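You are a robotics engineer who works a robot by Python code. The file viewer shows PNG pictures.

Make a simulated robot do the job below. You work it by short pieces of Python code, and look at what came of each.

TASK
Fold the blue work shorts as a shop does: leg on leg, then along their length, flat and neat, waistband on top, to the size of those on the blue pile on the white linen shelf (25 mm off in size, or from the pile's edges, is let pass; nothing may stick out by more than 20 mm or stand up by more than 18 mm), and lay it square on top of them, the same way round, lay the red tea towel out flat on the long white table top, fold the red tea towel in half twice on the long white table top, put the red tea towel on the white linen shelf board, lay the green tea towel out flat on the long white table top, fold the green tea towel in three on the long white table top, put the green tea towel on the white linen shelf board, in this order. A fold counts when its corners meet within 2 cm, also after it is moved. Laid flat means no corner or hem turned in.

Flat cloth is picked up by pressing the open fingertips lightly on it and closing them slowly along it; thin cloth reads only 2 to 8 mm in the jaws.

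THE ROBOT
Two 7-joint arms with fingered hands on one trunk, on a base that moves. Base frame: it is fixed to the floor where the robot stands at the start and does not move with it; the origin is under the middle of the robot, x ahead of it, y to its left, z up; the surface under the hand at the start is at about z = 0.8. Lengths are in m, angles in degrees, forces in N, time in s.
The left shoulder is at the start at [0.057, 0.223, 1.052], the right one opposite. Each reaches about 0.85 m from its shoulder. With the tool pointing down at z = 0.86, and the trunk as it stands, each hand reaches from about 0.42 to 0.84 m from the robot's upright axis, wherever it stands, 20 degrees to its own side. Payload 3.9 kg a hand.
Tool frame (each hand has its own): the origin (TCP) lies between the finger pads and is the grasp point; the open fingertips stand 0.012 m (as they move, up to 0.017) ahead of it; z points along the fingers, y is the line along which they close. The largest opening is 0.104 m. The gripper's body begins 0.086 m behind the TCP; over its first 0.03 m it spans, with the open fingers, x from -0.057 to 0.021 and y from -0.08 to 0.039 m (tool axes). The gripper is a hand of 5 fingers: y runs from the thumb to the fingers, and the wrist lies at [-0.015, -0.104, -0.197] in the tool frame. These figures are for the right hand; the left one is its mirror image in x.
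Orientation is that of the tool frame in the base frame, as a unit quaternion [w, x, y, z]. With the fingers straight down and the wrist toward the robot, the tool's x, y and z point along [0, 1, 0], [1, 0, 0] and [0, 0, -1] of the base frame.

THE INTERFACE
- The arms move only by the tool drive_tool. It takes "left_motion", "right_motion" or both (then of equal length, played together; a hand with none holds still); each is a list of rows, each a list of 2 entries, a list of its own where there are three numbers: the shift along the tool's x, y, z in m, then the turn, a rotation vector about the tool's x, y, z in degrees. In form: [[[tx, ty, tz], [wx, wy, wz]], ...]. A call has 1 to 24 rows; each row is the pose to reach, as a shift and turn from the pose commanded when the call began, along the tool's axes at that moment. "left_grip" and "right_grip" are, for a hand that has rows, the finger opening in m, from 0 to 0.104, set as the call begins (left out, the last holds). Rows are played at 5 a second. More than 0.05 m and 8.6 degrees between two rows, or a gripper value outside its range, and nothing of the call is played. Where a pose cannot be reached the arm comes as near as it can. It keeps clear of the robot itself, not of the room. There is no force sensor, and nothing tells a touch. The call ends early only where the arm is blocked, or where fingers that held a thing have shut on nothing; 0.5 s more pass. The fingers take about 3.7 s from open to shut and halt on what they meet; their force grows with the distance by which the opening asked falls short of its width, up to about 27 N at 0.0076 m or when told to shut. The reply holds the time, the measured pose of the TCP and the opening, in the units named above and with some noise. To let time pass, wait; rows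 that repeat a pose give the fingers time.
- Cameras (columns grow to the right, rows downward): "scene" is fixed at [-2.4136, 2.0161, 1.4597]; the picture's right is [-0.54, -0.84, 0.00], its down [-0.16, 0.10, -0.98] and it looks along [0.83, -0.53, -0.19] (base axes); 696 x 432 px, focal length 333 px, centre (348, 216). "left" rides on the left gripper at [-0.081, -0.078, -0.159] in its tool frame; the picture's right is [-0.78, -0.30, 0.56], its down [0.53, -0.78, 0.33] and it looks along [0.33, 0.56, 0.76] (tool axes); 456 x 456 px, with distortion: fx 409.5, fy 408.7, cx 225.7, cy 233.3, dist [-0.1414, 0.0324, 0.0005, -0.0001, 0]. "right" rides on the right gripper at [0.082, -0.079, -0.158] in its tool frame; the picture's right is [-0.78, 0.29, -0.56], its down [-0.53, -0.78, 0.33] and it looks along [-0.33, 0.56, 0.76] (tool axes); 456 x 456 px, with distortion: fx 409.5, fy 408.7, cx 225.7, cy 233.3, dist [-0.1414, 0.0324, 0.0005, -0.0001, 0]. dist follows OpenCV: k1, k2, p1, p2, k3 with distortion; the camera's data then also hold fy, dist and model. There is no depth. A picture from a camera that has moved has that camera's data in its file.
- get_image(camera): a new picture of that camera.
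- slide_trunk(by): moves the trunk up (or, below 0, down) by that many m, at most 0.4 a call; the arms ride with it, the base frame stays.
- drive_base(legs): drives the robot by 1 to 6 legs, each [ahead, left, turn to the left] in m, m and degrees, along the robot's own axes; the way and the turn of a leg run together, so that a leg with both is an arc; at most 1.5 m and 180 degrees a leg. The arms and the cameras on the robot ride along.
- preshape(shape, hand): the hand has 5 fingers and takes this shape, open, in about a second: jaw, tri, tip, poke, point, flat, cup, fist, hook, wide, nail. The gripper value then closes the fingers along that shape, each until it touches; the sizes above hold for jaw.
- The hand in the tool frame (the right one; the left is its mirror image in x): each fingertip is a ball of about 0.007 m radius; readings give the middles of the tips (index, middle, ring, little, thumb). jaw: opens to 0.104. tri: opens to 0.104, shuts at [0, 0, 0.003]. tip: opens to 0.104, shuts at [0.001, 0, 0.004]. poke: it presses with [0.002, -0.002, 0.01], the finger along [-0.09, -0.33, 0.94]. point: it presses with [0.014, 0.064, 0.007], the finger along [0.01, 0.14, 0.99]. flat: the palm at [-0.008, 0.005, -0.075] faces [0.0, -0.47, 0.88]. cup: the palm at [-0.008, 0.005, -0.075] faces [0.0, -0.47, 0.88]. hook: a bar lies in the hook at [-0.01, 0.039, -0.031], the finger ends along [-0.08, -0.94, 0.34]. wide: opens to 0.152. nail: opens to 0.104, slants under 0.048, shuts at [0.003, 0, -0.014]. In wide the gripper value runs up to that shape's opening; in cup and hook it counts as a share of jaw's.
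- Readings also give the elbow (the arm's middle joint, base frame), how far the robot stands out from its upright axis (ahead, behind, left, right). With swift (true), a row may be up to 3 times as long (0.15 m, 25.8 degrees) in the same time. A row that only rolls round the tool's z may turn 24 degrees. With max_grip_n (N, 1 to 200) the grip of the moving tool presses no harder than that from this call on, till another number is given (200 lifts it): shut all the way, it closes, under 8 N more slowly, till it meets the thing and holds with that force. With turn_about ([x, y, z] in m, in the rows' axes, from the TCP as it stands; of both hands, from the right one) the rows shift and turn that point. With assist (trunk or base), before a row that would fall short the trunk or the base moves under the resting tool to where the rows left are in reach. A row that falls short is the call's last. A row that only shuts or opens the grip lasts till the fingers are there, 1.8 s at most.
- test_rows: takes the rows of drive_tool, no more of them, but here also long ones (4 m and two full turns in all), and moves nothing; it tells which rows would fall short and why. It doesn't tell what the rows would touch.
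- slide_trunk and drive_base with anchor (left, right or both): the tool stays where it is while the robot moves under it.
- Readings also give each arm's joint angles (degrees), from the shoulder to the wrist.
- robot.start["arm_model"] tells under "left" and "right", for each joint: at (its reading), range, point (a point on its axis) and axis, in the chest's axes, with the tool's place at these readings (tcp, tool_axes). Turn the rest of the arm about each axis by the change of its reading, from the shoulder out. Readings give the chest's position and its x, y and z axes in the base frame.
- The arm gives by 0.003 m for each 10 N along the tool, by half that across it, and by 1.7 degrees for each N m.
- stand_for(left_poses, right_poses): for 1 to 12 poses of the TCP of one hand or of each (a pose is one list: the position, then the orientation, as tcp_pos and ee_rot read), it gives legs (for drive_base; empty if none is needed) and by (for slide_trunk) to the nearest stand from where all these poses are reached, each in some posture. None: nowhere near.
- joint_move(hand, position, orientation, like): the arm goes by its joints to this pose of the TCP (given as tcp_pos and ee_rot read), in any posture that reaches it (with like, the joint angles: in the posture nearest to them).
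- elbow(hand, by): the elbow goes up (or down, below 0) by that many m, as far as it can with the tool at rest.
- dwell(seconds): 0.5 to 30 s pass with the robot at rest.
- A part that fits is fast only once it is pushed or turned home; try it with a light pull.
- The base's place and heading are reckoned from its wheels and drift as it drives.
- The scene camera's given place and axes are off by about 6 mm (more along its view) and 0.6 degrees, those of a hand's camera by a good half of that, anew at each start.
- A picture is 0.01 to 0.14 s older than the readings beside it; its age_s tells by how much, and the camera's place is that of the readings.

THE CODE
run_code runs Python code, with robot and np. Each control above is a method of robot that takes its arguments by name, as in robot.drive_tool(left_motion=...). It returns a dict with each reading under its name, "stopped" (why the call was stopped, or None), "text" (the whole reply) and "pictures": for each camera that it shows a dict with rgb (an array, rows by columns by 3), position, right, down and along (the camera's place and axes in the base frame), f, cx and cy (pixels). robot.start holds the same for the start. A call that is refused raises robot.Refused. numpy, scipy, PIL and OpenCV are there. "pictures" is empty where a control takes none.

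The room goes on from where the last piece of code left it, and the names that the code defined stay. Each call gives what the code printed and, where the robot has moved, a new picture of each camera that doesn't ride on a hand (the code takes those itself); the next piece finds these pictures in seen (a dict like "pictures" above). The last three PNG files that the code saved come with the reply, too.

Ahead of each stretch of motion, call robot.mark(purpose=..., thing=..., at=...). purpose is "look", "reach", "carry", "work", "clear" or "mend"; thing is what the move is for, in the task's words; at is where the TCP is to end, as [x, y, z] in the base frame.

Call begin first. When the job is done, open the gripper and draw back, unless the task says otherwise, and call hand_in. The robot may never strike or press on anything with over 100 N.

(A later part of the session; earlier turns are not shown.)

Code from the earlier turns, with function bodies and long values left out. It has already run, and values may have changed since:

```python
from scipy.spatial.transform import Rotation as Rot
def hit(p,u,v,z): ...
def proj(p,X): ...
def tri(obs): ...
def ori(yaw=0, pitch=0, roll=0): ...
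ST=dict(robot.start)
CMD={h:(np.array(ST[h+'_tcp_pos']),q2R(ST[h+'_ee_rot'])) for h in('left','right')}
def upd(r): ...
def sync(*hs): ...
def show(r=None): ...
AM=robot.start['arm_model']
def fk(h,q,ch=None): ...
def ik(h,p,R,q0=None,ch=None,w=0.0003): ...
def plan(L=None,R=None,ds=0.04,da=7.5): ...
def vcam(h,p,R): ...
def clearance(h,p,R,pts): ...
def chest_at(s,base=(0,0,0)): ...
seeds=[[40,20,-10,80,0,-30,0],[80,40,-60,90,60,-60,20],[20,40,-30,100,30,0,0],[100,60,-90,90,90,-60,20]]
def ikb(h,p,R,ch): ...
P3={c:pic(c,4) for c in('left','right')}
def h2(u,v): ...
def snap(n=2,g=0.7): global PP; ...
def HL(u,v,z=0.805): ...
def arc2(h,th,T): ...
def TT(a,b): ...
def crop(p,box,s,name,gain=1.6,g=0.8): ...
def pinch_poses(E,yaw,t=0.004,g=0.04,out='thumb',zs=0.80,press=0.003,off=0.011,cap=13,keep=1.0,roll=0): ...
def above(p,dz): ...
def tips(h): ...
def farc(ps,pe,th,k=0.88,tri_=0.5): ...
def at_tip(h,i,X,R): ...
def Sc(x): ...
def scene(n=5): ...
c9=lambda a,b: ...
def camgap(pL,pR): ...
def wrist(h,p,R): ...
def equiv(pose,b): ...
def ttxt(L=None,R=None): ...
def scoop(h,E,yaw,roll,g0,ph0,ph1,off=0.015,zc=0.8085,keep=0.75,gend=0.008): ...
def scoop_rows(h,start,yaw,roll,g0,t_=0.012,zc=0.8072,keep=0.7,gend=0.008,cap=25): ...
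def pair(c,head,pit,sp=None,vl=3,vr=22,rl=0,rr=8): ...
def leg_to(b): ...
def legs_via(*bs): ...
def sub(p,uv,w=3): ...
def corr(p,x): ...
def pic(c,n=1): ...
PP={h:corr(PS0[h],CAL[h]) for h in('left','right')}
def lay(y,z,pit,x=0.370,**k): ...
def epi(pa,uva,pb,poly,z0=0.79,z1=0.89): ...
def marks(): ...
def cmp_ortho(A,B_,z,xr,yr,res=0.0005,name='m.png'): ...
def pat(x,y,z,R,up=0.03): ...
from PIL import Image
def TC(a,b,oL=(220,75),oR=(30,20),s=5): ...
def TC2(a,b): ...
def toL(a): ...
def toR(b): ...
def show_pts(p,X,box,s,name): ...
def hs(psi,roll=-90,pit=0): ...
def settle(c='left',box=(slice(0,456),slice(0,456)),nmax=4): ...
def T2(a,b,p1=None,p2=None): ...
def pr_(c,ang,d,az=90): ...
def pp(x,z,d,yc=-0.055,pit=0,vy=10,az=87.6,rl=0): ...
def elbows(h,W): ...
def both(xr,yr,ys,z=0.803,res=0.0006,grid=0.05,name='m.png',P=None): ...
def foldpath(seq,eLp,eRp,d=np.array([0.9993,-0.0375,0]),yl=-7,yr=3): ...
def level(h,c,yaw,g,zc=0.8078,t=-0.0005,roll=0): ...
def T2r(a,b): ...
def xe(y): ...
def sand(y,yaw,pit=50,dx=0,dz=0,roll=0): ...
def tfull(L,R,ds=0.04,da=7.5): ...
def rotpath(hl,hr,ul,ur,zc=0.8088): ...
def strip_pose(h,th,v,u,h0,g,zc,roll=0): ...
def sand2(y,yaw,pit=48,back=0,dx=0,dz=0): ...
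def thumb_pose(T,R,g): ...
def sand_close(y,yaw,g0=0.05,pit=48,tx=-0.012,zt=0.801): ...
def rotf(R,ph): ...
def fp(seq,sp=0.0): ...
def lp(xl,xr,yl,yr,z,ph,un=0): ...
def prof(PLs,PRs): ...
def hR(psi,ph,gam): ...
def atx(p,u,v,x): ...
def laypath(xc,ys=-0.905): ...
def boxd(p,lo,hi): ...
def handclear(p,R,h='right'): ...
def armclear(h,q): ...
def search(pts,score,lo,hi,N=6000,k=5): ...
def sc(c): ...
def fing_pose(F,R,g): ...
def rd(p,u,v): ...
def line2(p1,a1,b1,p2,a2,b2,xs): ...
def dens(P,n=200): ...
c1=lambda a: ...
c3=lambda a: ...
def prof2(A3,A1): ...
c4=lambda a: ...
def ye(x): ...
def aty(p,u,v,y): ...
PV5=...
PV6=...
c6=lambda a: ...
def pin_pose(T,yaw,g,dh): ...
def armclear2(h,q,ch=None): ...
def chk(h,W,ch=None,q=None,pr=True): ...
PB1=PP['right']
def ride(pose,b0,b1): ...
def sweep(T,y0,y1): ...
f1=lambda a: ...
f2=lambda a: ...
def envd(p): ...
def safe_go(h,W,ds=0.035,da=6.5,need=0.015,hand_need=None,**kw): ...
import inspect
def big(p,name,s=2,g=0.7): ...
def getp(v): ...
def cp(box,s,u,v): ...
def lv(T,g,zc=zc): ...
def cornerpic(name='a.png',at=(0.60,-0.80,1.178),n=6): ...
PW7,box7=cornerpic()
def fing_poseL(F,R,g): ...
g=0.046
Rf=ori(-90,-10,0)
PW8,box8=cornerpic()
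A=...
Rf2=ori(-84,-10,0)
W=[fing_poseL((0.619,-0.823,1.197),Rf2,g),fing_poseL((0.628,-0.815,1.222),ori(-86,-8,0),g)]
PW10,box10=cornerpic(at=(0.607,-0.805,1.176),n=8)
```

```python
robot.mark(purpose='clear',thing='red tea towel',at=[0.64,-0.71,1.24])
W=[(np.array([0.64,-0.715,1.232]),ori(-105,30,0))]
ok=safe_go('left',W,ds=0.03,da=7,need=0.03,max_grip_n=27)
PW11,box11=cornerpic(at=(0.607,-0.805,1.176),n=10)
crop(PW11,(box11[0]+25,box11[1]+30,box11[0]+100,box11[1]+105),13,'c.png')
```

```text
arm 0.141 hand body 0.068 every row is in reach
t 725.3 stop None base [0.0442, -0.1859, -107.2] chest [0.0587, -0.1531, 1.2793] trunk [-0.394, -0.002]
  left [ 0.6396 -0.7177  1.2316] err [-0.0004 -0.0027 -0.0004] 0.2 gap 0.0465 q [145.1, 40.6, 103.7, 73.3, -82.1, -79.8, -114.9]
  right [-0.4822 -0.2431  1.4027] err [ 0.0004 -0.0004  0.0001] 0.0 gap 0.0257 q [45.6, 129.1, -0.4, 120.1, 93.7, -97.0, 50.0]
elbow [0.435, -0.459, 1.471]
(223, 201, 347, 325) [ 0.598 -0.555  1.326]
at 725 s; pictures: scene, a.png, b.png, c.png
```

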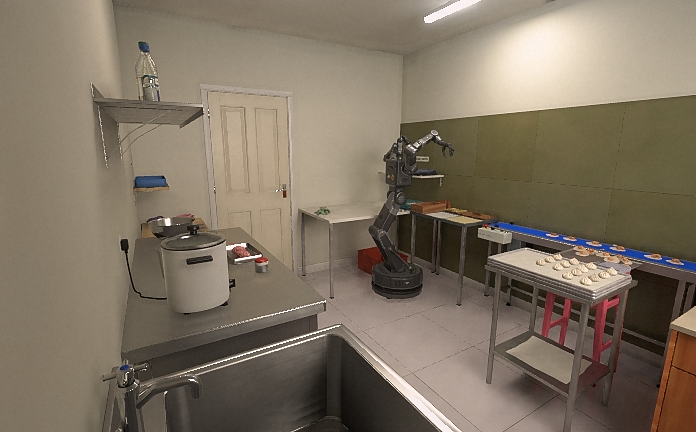

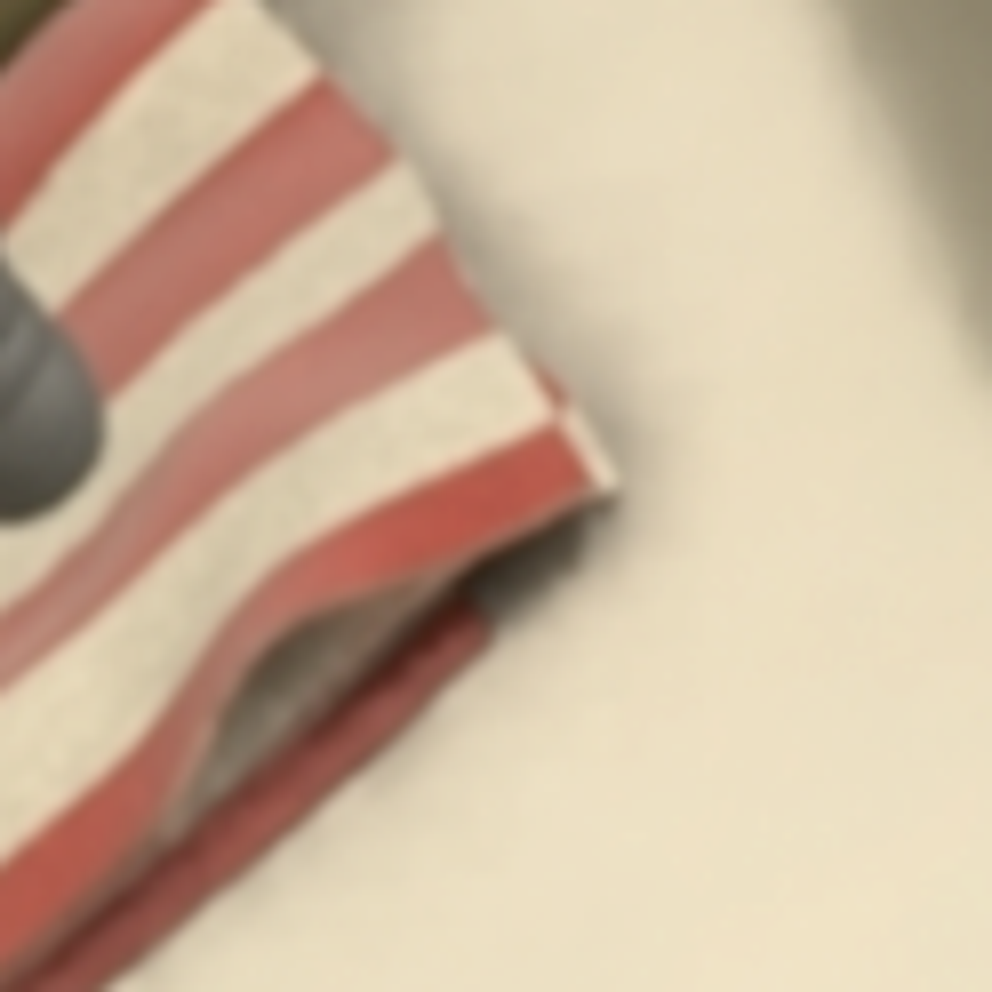

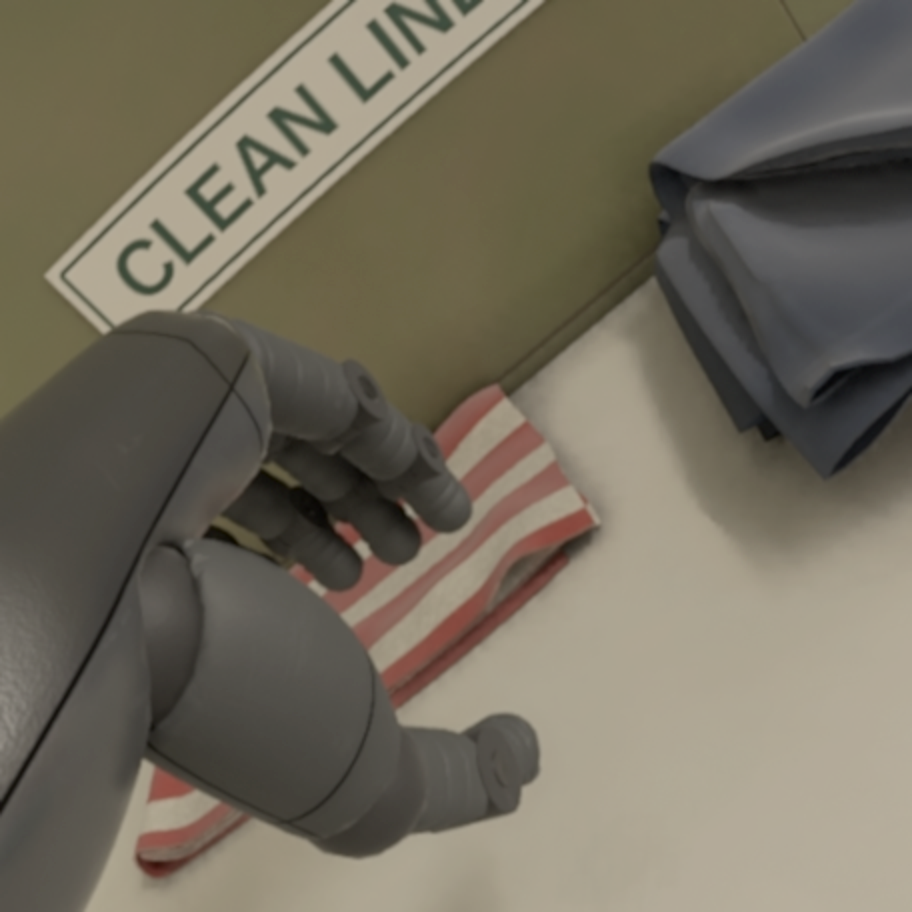

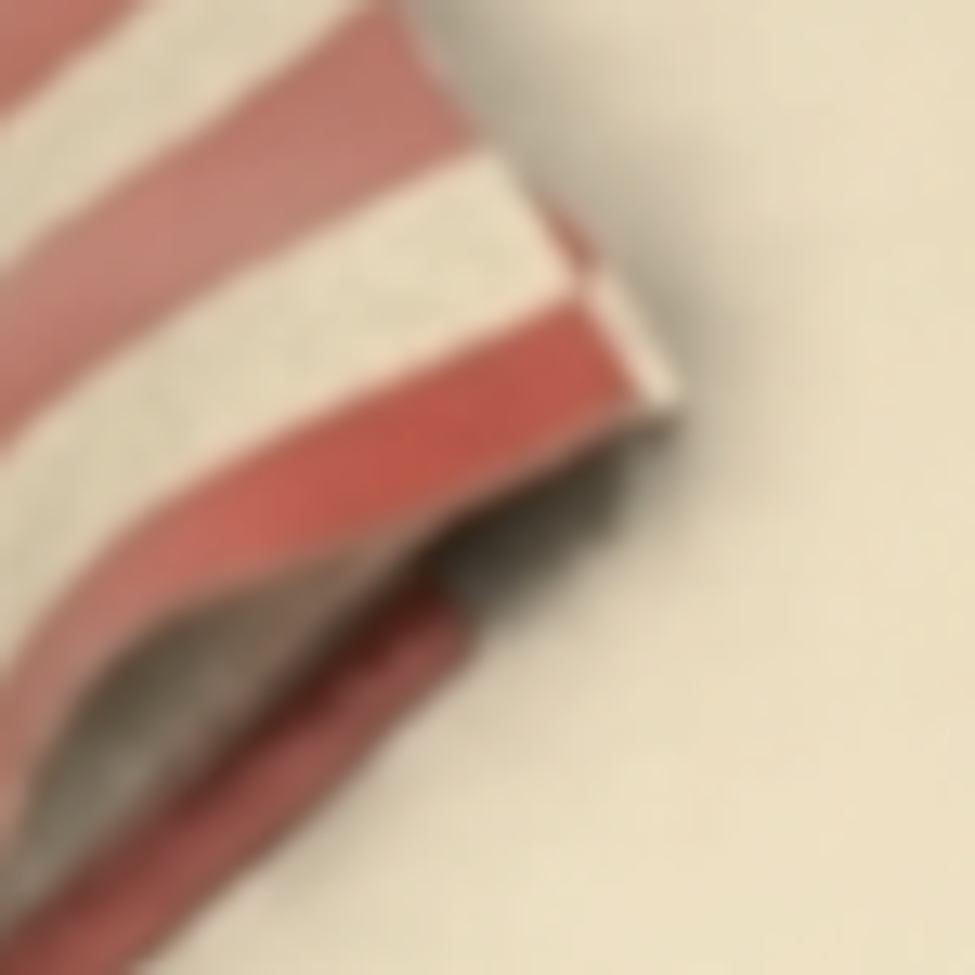

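```python
A=dict(c4=((625,538),(597,485)),c3=((636,476),(620,486)),c1=((463,633),(495,640)))
X={}
for k,(a,b) in A.items():
    X[k],e=tri([(PW10,*cp(box10,8,*a)),(PW11,*cp(box11,8,*b))]);print(k,X[k].round(4),e)
for a in X:
    print(a,[round(float(np.linalg.norm(X[a]-X[b])),4) for b in X],[round(float(np.linalg.norm((X[a]-X[b])[:2])),4) for b in X])
for z in (1.168,1.17,1.172): print(hit(PW11,*cp(box11,8,582,560),z).round(4),hit(PW11,*cp(box11,8,620,505),z).round(4))
print(HL(160,878,1.169))
```

```text
c4 [ 0.5999 -0.7986  1.175 ] [0.0001, 0.0001]
c3 [ 0.5986 -0.8037  1.1703] [0.0002, 0.0002]
c1 [ 0.6158 -0.7992  1.1692] [0.0003, 0.0003]
c4 [0.0, 0.007, 0.0168] [0.0, 0.0052, 0.0158]
c3 [0.007, 0.0, 0.0178] [0.0052, 0.0, 0.0178]
c1 [0.0168, 0.0178, 0.0] [0.0158, 0.0178, 0.0]
[ 0.6052 -0.8018  1.168 ] [ 0.5995 -0.8047  1.168 ]
[ 0.6051 -0.7987  1.17  ] [ 0.5995 -0.8016  1.17  ]
[ 0.605  -0.7956  1.172 ] [ 0.5995 -0.7984  1.172 ]
[ 0.8255 -0.8083  1.169 ]
at 725 s; pictures: none, as the robot has not moved
```

```python
for pose in [((0.60,-0.83,1.285),(-25,33,0)),((0.60,-0.82,1.28),(-35,33,0)),((0.59,-0.82,1.285),(-35,38,0))]:
    w=(np.array(pose[0]),ori(*pose[1]));c=vcam('left',*w)
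    print(pose,np.round(c['position'],3),(proj(c,np.array([[0.585,-0.94,1.18],[0.60,-0.80,1.175]]))*2).round(),round(clearance('left',*w,np.array([[0.585,-0.94,1.18],[0.6,-0.94,1.17]]))))
    out=plan([w],None)['left'];print(chk('left',out,pr=False));chk('left',[w],q=chk('left',out,pr=False)[1]);print(tfull([w],None))
```

```text
((0.6, -0.83, 1.285), (-25, 33, 0)) [ 0.427 -0.839  1.375] [[977. 593.]
 [618. 920.]] -34
(np.float64(0.09516938289740928), array([127.,   5., 120.,  77., -34.,  18., -96.]))
[ 0.6   -0.83   1.285] [127.   5. 120.  77. -34.  18. -96.] 0.0 elbow [ 0.226 -0.523  1.468] arm 0.106 hand 0.04
every row is in reach
((0.6, -0.82, 1.28), (-35, 33, 0)) [ 0.428 -0.799  1.37 ] [[938. 535.]
 [641. 896.]] -14
(np.float64(0.09516938289740928), array([129.,   4., 117.,  85., -37.,   1., -97.]))
[ 0.6  -0.82  1.28] [129.   4. 117.  85. -37.   1. -97.] 0.0 elbow [ 0.223 -0.515  1.478] arm 0.105 hand 0.037
every row is in reach
((0.59, -0.82, 1.285), (-35, 38, 0)) [ 0.412 -0.795  1.361] [[935. 568.]
 [632. 914.]] -13
(np.float64(0.08455052158027027), array([ 122.,   -1.,  110.,   89.,  -21.,   -5., -104.]))
[ 0.59  -0.82   1.285] [ 122.   -1.  111.   89.  -21.   -4. -104.] 0.0 elbow [ 0.189 -0.529  1.448] arm 0.087 hand 0.035
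every row is in reach
at 725 s; pictures: scene
```

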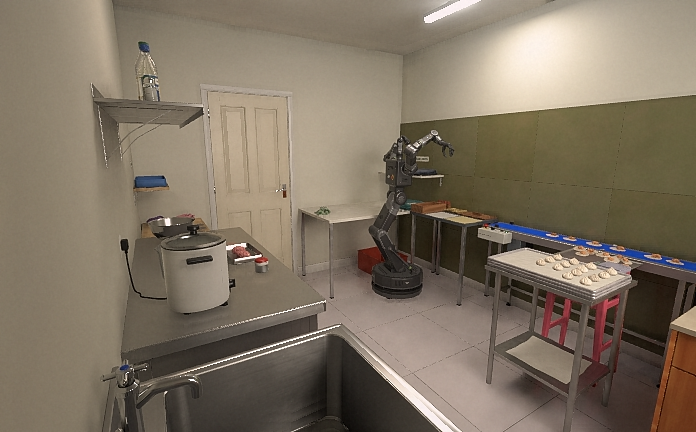

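```python
for pose in [((0.58,-0.85,1.28),(-52,30,0)),((0.575,-0.86,1.28),(-48,30,0)),((0.58,-0.86,1.275),(-50,26,0))]:
    w=(np.array(pose[0]),ori(*pose[1]));c=vcam('left',*w)
    print(pose,np.round(c['position'],3),(proj(c,np.array([[0.585,-0.94,1.18],[0.60,-0.80,1.175]]))*2).round(),round(clearance('left',*w,np.array([[0.585,-0.94,1.18],[0.6,-0.94,1.17]]))))
    out=plan([w],None)['left'];cc=chk('left',out,pr=False);chk('left',[w],q=cc[1]);print(cc[0],tfull([w],None))
```

```text
((0.58, -0.85, 1.28), (-52, 30, 0)) [ 0.424 -0.783  1.378] [[758. 575.]
 [558. 964.]] 77
[ 0.58 -0.85  1.28] [135.  10. 121.  83. -60. -12. -89.] 0.0 elbow [ 0.262 -0.5    1.499] arm 0.114 hand 0.03
0.11284548765199634 every row is in reach
((0.575, -0.86, 1.28), (-48, 30, 0)) [ 0.415 -0.804  1.378] [[750. 597.]
 [524. 979.]] 80
[ 0.575 -0.86   1.28 ] [136.  11. 126.  80. -62.  -2. -88.] 0.0 elbow [ 0.267 -0.498  1.501] arm 0.114 hand 0.028
0.10438288711039198 every row is in reach
((0.58, -0.86, 1.275), (-50, 26, 0)) [ 0.427 -0.804  1.383] [[737. 568.]
 [531. 965.]] 87
[ 0.58  -0.86   1.275] [125.   8. 111.  76. -89. -20. -48.] 0.0 elbow [ 0.242 -0.53   1.459] arm 0.12 hand 0.026
0.11010355570305469 every row is in reach
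at 725 s; pictures: scene
```

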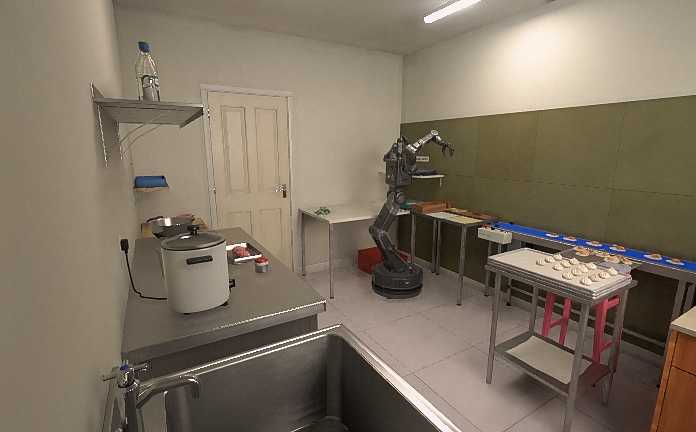

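```python
robot.mark(purpose='look',thing='red tea towel',at=[0.582,-0.845,1.285])
w=(np.array((0.582,-0.845,1.285)),ori(-54,29,0))
ok=safe_go('left',[(np.array((0.615,-0.77,1.28)),ori(-82,30,0)),w],ds=0.03,da=7,need=0.05,max_grip_n=27)
PW12,box12=cornerpic(at=(0.59,-0.915,1.176),n=10)
```

```text
arm 0.123 hand body 0.063 every row is in reach
t 727.7 stop None base [0.0441, -0.1859, -107.2] chest [0.0566, -0.1543, 1.2793] trunk [-0.394, -0.002]
  left [ 0.58   -0.8478  1.2855] err [-0.002  -0.0028  0.0005] 0.1 gap 0.0465 q [132.3, 8.7, 115.4, 82.4, -68.9, -19.0, -76.9]
  right [-0.4844 -0.2441  1.4019] err [-0.0018 -0.0014 -0.0007] 0.0 gap 0.0257 q [45.7, 129.1, -0.5, 120.1, 93.8, -97.0, 50.0]
elbow [0.25, -0.511, 1.49]
(297, 257, 421, 381) [ 0.428 -0.778  1.383]
at 728 s; pictures: scene, a.png, b.png
```

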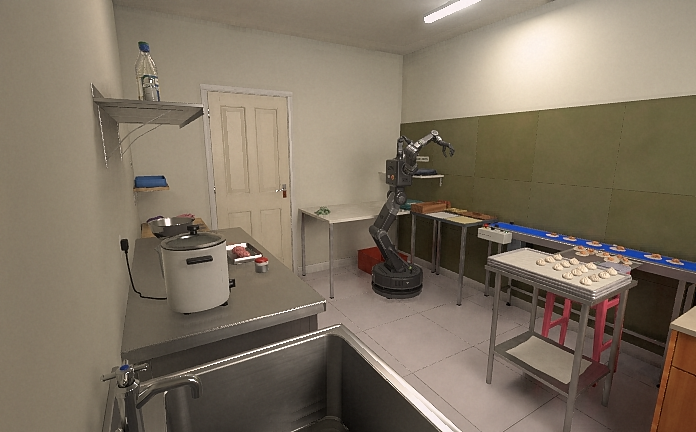

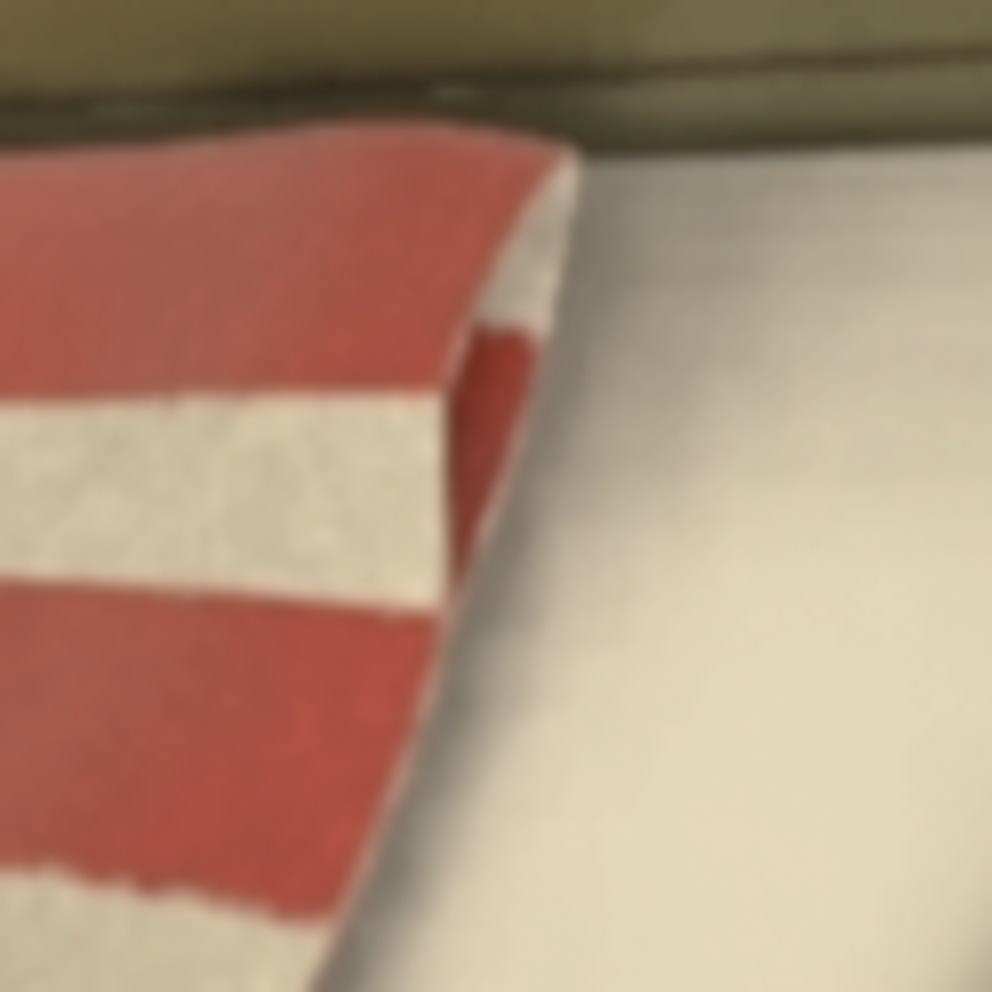

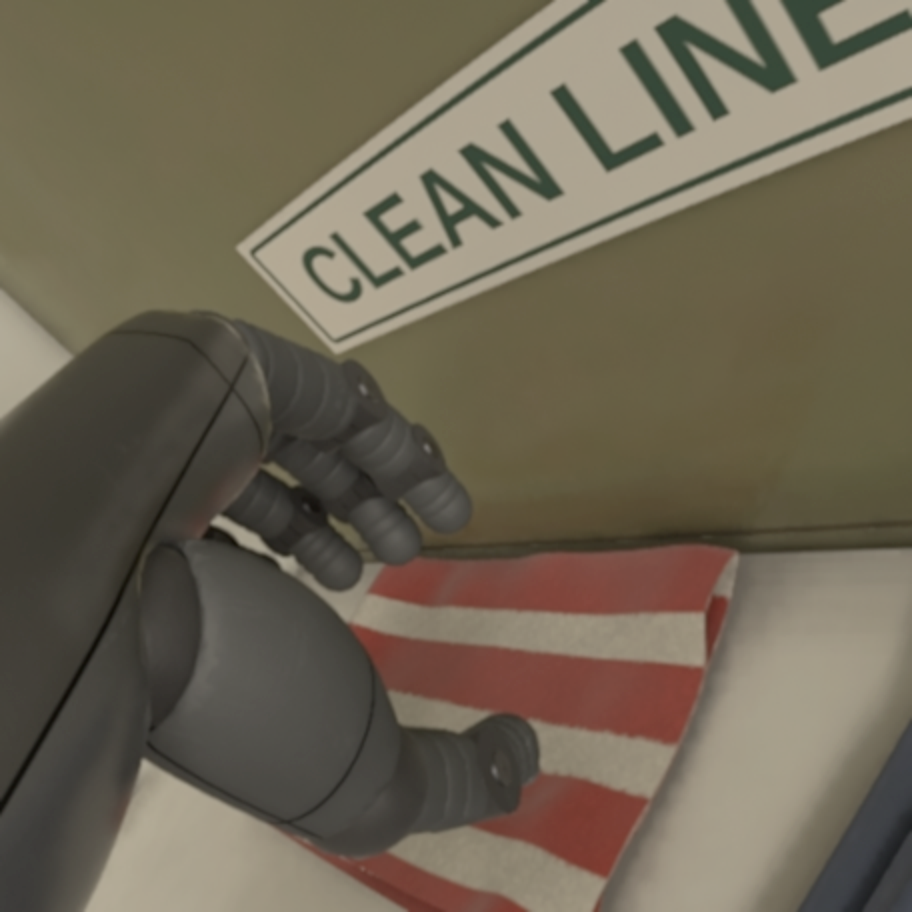

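```python
print('Tu',tri([(PW12,*cp(box12,8,578,155)),(PW10,*h2(443,172)),(PW11,*h2(500,385))]))
print('top w/r',tri([(PW12,*cp(box12,8,443,392)),(PW10,*h2(459,227)),(PW11,*h2(511,398))]))
print('lip w/r',tri([(PW12,*cp(box12,8,545,338)),(PW10,*h2(460,213))]))
print('top 2',tri([(PW12,*cp(box12,8,445,610)),(PW10,*h2(491,273)),(PW11,*h2(527,420))]))
print('top 3',tri([(PW12,*cp(box12,8,340,920)),(PW10,*h2(522,341)),(PW11,*h2(545,442))]))
for z in (1.17,1.175): print('hidden beyond',z,hit(PW12,*cp(box12,8,572,230),z).round(4))
print('before comb: upper',tri([(PV5,*h2(356,628)),(PV6,*h2(410,555))]),'lower',tri([(PV5,*h2(319,612)),(PV6,*h2(372,568))]))
crop(PV5,(100,250,200,330),10,'a.png');crop(PV6,(120,225,220,305),10,'b.png')
```

```text
Tu (array([ 0.59181721, -0.95034203,  1.18019507]), [0.0001, 0.0004, 0.0004])
top w/r (array([ 0.5934352 , -0.92144988,  1.18326298]), [0.0007, 0.0011, 0.0018])
lip w/r (array([ 0.59479511, -0.9360681 ,  1.17250112]), [0.0004, 0.0004])
top 2 (array([ 0.59320034, -0.90518417,  1.17469287]), [0.0003, 0.0003, 0.0002])
top 3 (array([ 0.5936096 , -0.87640199,  1.17345286]), [0.0006, 0.0003, 0.0006])
hidden beyond 1.17 [ 0.5977 -0.95    1.17  ]
hidden beyond 1.175 [ 0.5937 -0.9459  1.175 ]
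before comb: upper (array([ 0.64028438, -0.60595032,  1.18854107]), [0.0005, 0.0005]) lower (array([ 0.65067161, -0.60886384,  1.17869762]), [0.0037, 0.0037])
at 728 s; pictures: a.png, b.png
```

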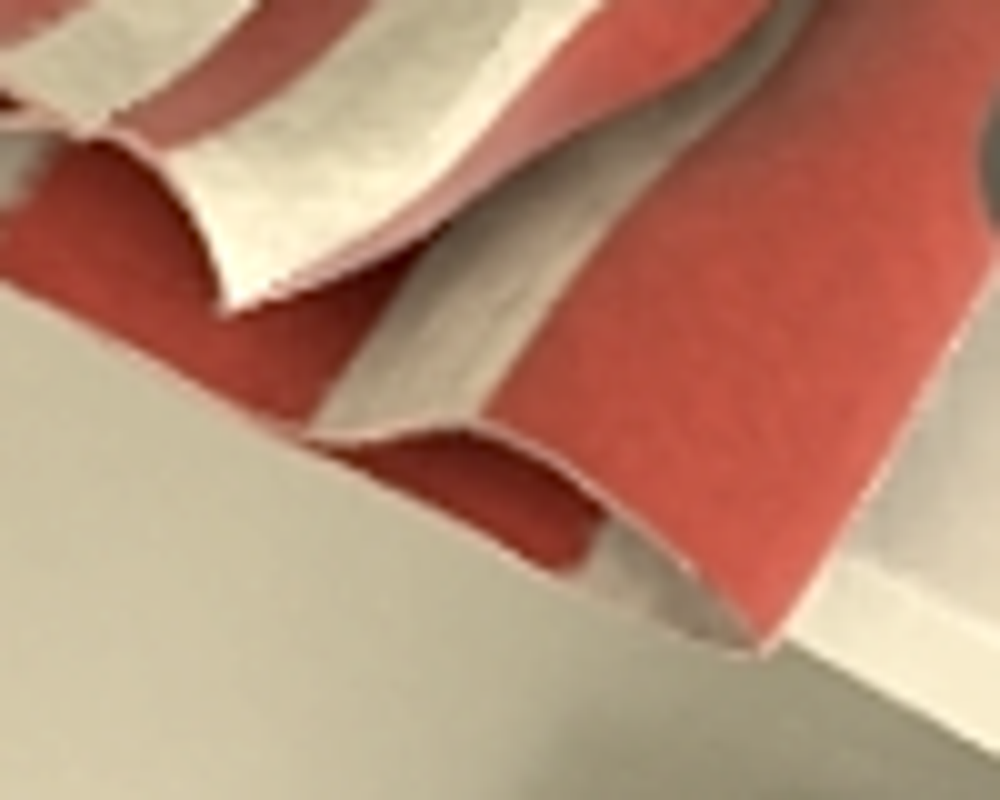

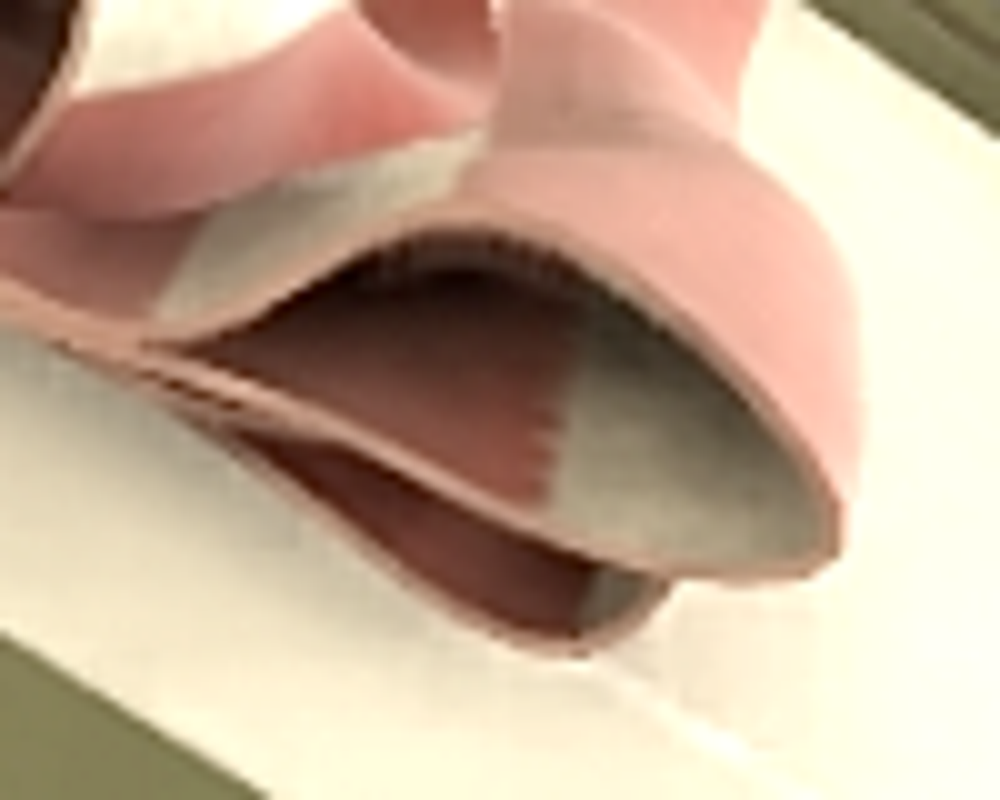

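```python
robot.mark(purpose='clear',thing='red tea towel',at=[0.58,-0.60,1.42])
w=(np.array((0.56,-0.62,1.42)),ori(-128,18,0))
c=vcam('left',*w);PT=np.array([[0.255,-0.627,1.18],[0.448,-0.671,1.18],[0.547,-0.734,1.18],[0.19,-0.93,1.18],[0.49,-0.95,1.2]])
print(np.round(c['position'],3),(proj(c,PT)*2).round())
for w in [(np.array((0.56,-0.62,1.42)),ori(-128,18,0)),(np.array((0.52,-0.62,1.42)),ori(-118,14,0)),(np.array((0.55,-0.58,1.44)),ori(-125,15,0))]:
    c=vcam('left',*w);print((proj(c,PT)*2).round().tolist(),clearance('left',*w,PT))
    out=plan([w],None)['left'];cc=chk('left',out,pr=False);chk('left',[w],q=cc[1]);print(cc[0],tfull([w],None))
print(AM['left']['range'])
ims=[big(getp(PB1) if 'rgb' not in PB1 else PB1,''),big(P3['right'],'')];Image.fromarray(np.concatenate(ims,1)).save('a.png')
```

```text
[ 0.573 -0.471  1.546] [[1048.  313.]
 [ 823.  606.]
 [ 629.  731.]
 [ 669.  240.]
 [ 437.  527.]]
[[1048.0, 313.0], [823.0, 606.0], [629.0, 731.0], [669.0, 240.0], [437.0, 527.0]] -69.23157220853989
[ 0.56 -0.62  1.42] [ 166.   27.   98.   61. -115. -101.  -97.] 0.0 elbow [ 0.396 -0.374  1.554] arm 0.257 hand 0.194
0.1434708315369071 every row is in reach
[[1096.0, 354.0], [799.0, 640.0], [592.0, 730.0], [711.0, 191.0], [437.0, 482.0]] -93.21650466362382
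[ 0.52 -0.62  1.42] [ 166.   14.   99.   77. -117.  -90.  -94.] 0.0 elbow [ 0.329 -0.361  1.583] arm 0.309 hand 0.188
0.14268871447122825 every row is in reach
[[986.0, 320.0], [759.0, 588.0], [583.0, 694.0], [646.0, 222.0], [418.0, 497.0]] -37.87872304334536
[ 0.55 -0.58  1.44] [ 168.   21.   93.   67. -118. -103.  -98.] 0.0 elbow [ 0.369 -0.357  1.572] arm 0.277 hand 0.22
0.14656257539593603 every row is in reach
[[-66.0, 170.0], [-23.0, 147.0], [-147.0, 147.0], [2.0, 144.0], [-164.0, 164.0], [-115.0, 115.0], [-172.0, 172.0]]
at 728 s; pictures: scene, a.png
```

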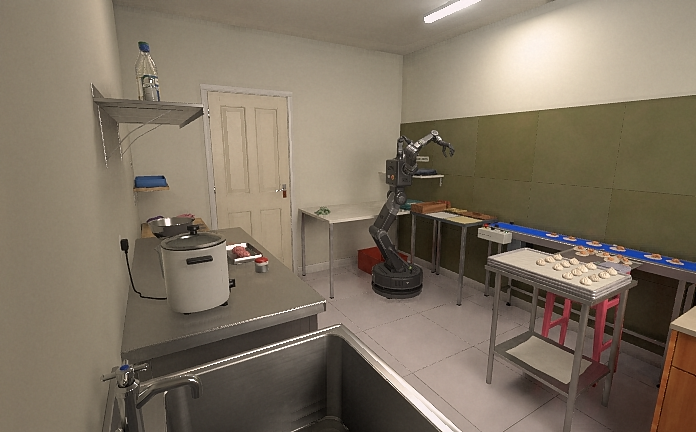

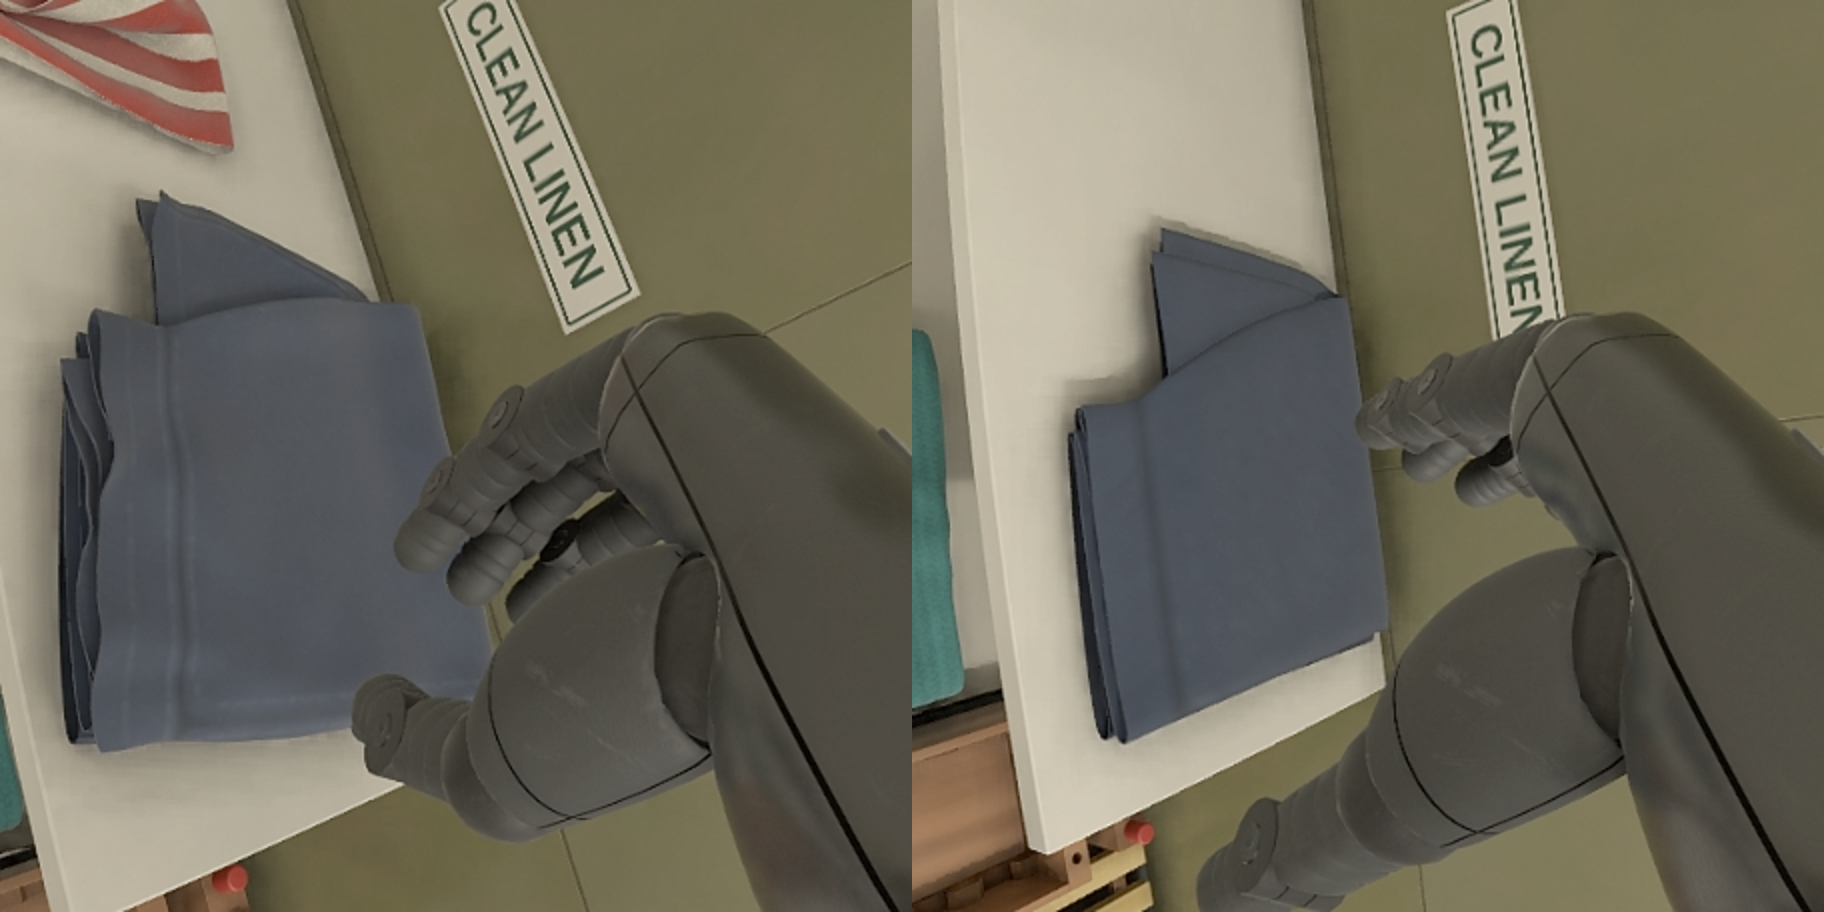

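```python
w=(np.array((0.60,-0.60,1.42)),ori(-80,15,0))
out=plan([(np.array((0.60,-0.78,1.34)),ori(-62,24,0)),w],None)['left'];print(chk('left',out,pr=False))
ok=safe_go('left',[(np.array((0.60,-0.78,1.34)),ori(-62,24,0)),w],ds=0.04,da=7,need=0.05)
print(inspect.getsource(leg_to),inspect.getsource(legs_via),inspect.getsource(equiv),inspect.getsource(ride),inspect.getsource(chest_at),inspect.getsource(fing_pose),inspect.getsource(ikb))
print(robot.start['left_joint angles'] if 'left_joint angles' in robot.start else None,robot.start['right_joint angles'],robot.start['left_tcp_pos'],robot.start['left_ee_rot'])
```

```text
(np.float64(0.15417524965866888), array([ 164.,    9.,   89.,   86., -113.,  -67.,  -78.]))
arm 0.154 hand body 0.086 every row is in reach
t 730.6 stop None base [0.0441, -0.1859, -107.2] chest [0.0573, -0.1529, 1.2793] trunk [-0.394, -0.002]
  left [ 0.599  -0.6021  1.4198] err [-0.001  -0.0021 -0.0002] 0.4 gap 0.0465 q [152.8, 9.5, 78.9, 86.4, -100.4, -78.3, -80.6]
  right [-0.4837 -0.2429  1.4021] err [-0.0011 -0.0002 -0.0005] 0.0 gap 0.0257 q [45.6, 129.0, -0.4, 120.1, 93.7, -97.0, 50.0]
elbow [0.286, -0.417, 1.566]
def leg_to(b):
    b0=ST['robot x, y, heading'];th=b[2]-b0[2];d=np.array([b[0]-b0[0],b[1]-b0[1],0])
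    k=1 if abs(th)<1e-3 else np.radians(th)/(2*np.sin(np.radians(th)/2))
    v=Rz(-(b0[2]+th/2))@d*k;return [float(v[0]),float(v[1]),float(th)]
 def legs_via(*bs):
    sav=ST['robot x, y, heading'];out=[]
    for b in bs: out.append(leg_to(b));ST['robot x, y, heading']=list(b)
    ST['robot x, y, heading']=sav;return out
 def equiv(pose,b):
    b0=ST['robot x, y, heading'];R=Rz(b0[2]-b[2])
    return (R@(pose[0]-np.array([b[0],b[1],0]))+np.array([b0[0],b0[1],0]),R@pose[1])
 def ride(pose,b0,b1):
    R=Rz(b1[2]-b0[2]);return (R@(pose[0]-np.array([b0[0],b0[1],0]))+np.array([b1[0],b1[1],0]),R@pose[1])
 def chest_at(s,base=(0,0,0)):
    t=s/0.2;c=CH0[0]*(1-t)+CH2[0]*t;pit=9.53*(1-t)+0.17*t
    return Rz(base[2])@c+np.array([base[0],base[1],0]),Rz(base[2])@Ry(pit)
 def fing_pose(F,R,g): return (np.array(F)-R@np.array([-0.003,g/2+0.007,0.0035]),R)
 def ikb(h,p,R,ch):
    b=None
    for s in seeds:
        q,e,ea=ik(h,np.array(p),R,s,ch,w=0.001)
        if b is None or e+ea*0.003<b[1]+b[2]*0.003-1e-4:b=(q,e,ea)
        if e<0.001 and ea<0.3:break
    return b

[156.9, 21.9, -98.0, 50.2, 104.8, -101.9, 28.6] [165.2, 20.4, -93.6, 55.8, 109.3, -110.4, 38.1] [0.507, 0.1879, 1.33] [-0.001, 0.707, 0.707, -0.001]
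at 731 s; pictures: scene
```

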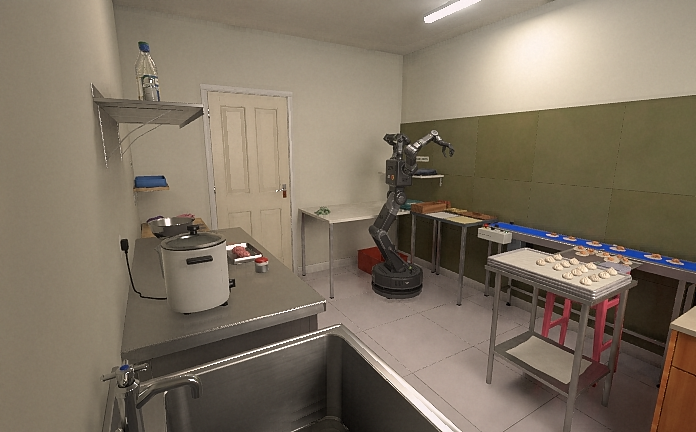

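```python
print(seeds)
for B1 in [(-0.04,-0.05,-60),(-0.04,-0.05,-45),(-0.06,-0.03,-40)]:
    ch=chest_at(0.213,B1);print(B1)
    for yaw in (-90,-75):
        R=ori(yaw,48,0)
        for F in [(0.27,-0.56,1.20),(0.272,-0.65,1.178)]:
            w=fing_pose(F,R,0.104)
            for s in seeds[:3]:
                q,e,ea=ik('right',*w,q0=s,ch=ch)
                if e<0.001: print(' ',yaw,F,q,fk('right',q,ch)[2][3].round(2),round(armclear2('right',q,ch),3));break
            else: print(' ',yaw,F,'no')
```

```text
[[40, 20, -10, 80, 0, -30, 0], [80, 40, -60, 90, 60, -60, 20], [20, 40, -30, 100, 30, 0, 0], [100, 60, -90, 90, 90, -60, 20]]
(-0.04, -0.05, -60)
  -90 (0.27, -0.56, 1.2) [ 43. -21. -47.  79. -63. -92.  58.] [-0.01 -0.29  1.07] 0.249
  -90 (0.272, -0.65, 1.178) [ 47. -19. -36.  68. -63. -79.  63.] [-0.01 -0.31  1.08] 0.159
  -75 (0.27, -0.56, 1.2) [ 32. -19. -39.  96. -58. -74.  44.] [-0.04 -0.26  1.03] 0.238
  -75 (0.272, -0.65, 1.178) [ 39. -13. -33.  85. -51. -65.  49.] [-0.05 -0.31  1.04] 0.148
(-0.04, -0.05, -45)
  -90 (0.27, -0.56, 1.2) [ 36. -15. -34.  93. -73. -92.  50.] [ 0.02 -0.29  1.03] 0.252
  -90 (0.272, -0.65, 1.178) [ 40.  -8. -27.  84. -66. -83.  56.] [ 0.   -0.33  1.04] 0.16
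  -75 (0.27, -0.56, 1.2) [ 27. -13. -29. 108. -63. -77.  38.] [-0.02 -0.27  1.  ] 0.24
  -75 (0.272, -0.65, 1.178) [ 31.  -6. -20.  99. -54. -68.  42.] [-0.03 -0.32  1.01] 0.145
(-0.06, -0.03, -40)
  -90 (0.27, -0.56, 1.2) [ 38. -11. -29.  91. -72. -92.  51.] [ 0.01 -0.29  1.04] 0.247
  -90 (0.272, -0.65, 1.178) [ 42.  -4. -23.  82. -65. -83.  57.] [ 0.   -0.33  1.05] 0.157
  -75 (0.27, -0.56, 1.2) [ 29.  -9. -24. 106. -61. -77.  39.] [-0.03 -0.27  1.  ] 0.234
  -75 (0.272, -0.65, 1.178) [ 32.  -4. -15.  97. -54. -66.  42.] [-0.03 -0.31  1.01] 0.147
at 731 s; pictures: none, as the robot has not moved
```

```python
robot.mark(purpose='mend',thing='blue pile',at=[0.25,-0.59,1.14])
B1=(-0.06,-0.03,-40)
print(ride(CMD['right'],ST['robot x, y, heading'],B1)[0],ride(CMD['left'],ST['robot x, y, heading'],B1)[0],leg_to(B1))
r=robot.drive_base(legs=[leg_to(B1)]);upd(r);sync('left','right');show()
def quat(R):
    q=Rot.from_matrix(R).as_quat();return [float(q[3]),float(q[0]),float(q[1]),float(q[2])]
w=(np.array([0.14,-0.50,1.31]),ori(-68,35,0))
q,e,ea=ik('right',*w,q0=[29,-9,-24,106,-61,-77,39]);print(q,e,fk('right',q)[2][3])
q0=np.array(ST['right_joint angles'])
for f in np.linspace(0,1,6):
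    a,B,P_=fk('right',q0+(q-q0)*f);print(a.round(2),P_[3].round(2),round(armclear2('right',q0+(q-q0)*f),2))
```

```text
[-0.21174263 -0.53755621  1.4026    ] [0.53716345 0.32199352 1.42      ] [-0.18963255596807552, -0.05918181232721337, 67.2]
t 734.0 stop None base [-0.055, -0.0262, -40.7] chest [-0.0787, -0.0064, 1.2793] trunk [-0.394, -0.003]
  left [0.5507 0.3091 1.4195] err [0. 0. 0.] 0.0 gap 0.0465 q [152.8, 9.5, 79.0, 86.4, -100.4, -78.2, -80.6]
  right [-0.2133 -0.5383  1.4021] err [0. 0. 0.] 0.0 gap 0.0257 q [45.6, 129.0, -0.4, 120.0, 93.7, -97.0, 50.0]
[  54.  -14.   -7.  130.  -45. -110.   -5.] 0.0 [ 0.06092767 -0.31465179  1.10986766]
[-0.21 -0.54  1.4 ] [-0.46 -0.31  1.44] 0.48
[-0.16 -0.62  1.36] [-0.43 -0.42  1.33] 0.42
[-0.07 -0.66  1.33] [-0.33 -0.5   1.23] 0.35
[ 0.02 -0.65  1.32] [-0.19 -0.5   1.14] 0.27
[ 0.1  -0.59  1.31] [-0.05 -0.43  1.1 ] 0.2
[ 0.13 -0.5   1.31] [ 0.06 -0.31  1.11] 0.24
at 734 s; pictures: scene
```

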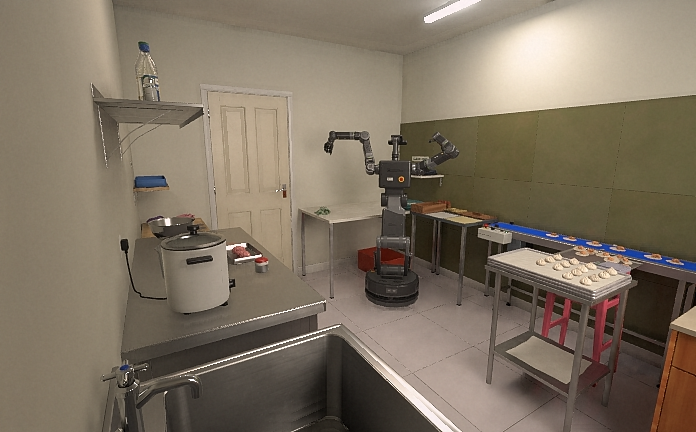

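```python
PT=np.array([[0.255,-0.627,1.178],[0.30,-0.637,1.178],[0.18,-0.605,1.168]])
best=None
for w in [(np.array([0.19,-0.49,1.27]),ori(-62,45,0)),(np.array([0.17,-0.50,1.28]),ori(-66,45,0)),(np.array([0.19,-0.49,1.25]),ori(-70,48,0))]:
    q,e,ea=ik('right',*w,q0=[29,-9,-24,106,-61,-77,39]);c=vcam('right',*w)
    print(q,e,(proj(c,PT)*2).round().tolist(),round(clearance('right',*w,PT)))
w=(np.array([0.18,-0.49,1.27]),ori(-66,46,0));q,e,ea=ik('right',*w,q0=[29,-9,-24,106,-61,-77,39])
r=robot.joint_move(hand='right',position=w[0].tolist(),orientation=quat(w[1]),like=q.tolist());upd(r);sync('right');show()
snap(5);PB3=PP['right'];PG2=PP['left']
```

```text
[ 39.  -8. -17. 131. -38. -94.  10.] 0.0 [[270.0, 613.0], [206.0, 544.0], [375.0, 764.0]] 11
[ 40. -13. -13. 132. -43. -92.   3.] 0.0 [[191.0, 594.0], [125.0, 524.0], [298.0, 746.0]] 40
[ 33. -11. -21. 128. -52. -87.  15.] 0.0 [[243.0, 571.0], [168.0, 504.0], [366.0, 717.0]] 31
t 738.2 stop None base [-0.0549, -0.0261, -40.7] chest [-0.0768, -0.0068, 1.2788] trunk [-0.394, -0.003]
  left [0.5521 0.3093 1.4188] err [ 0.0014  0.0002 -0.0007] 0.1 gap 0.0465 q [152.9, 9.6, 78.9, 86.3, -100.5, -78.3, -80.5]
  right [ 0.1796 -0.49    1.2747] err [0. 0. 0.] 0.0 gap 0.0257 q [105.5, 40.8, -93.5, 131.7, 22.5, -114.8, 96.3]
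at 738 s; pictures: scene, h.png
```

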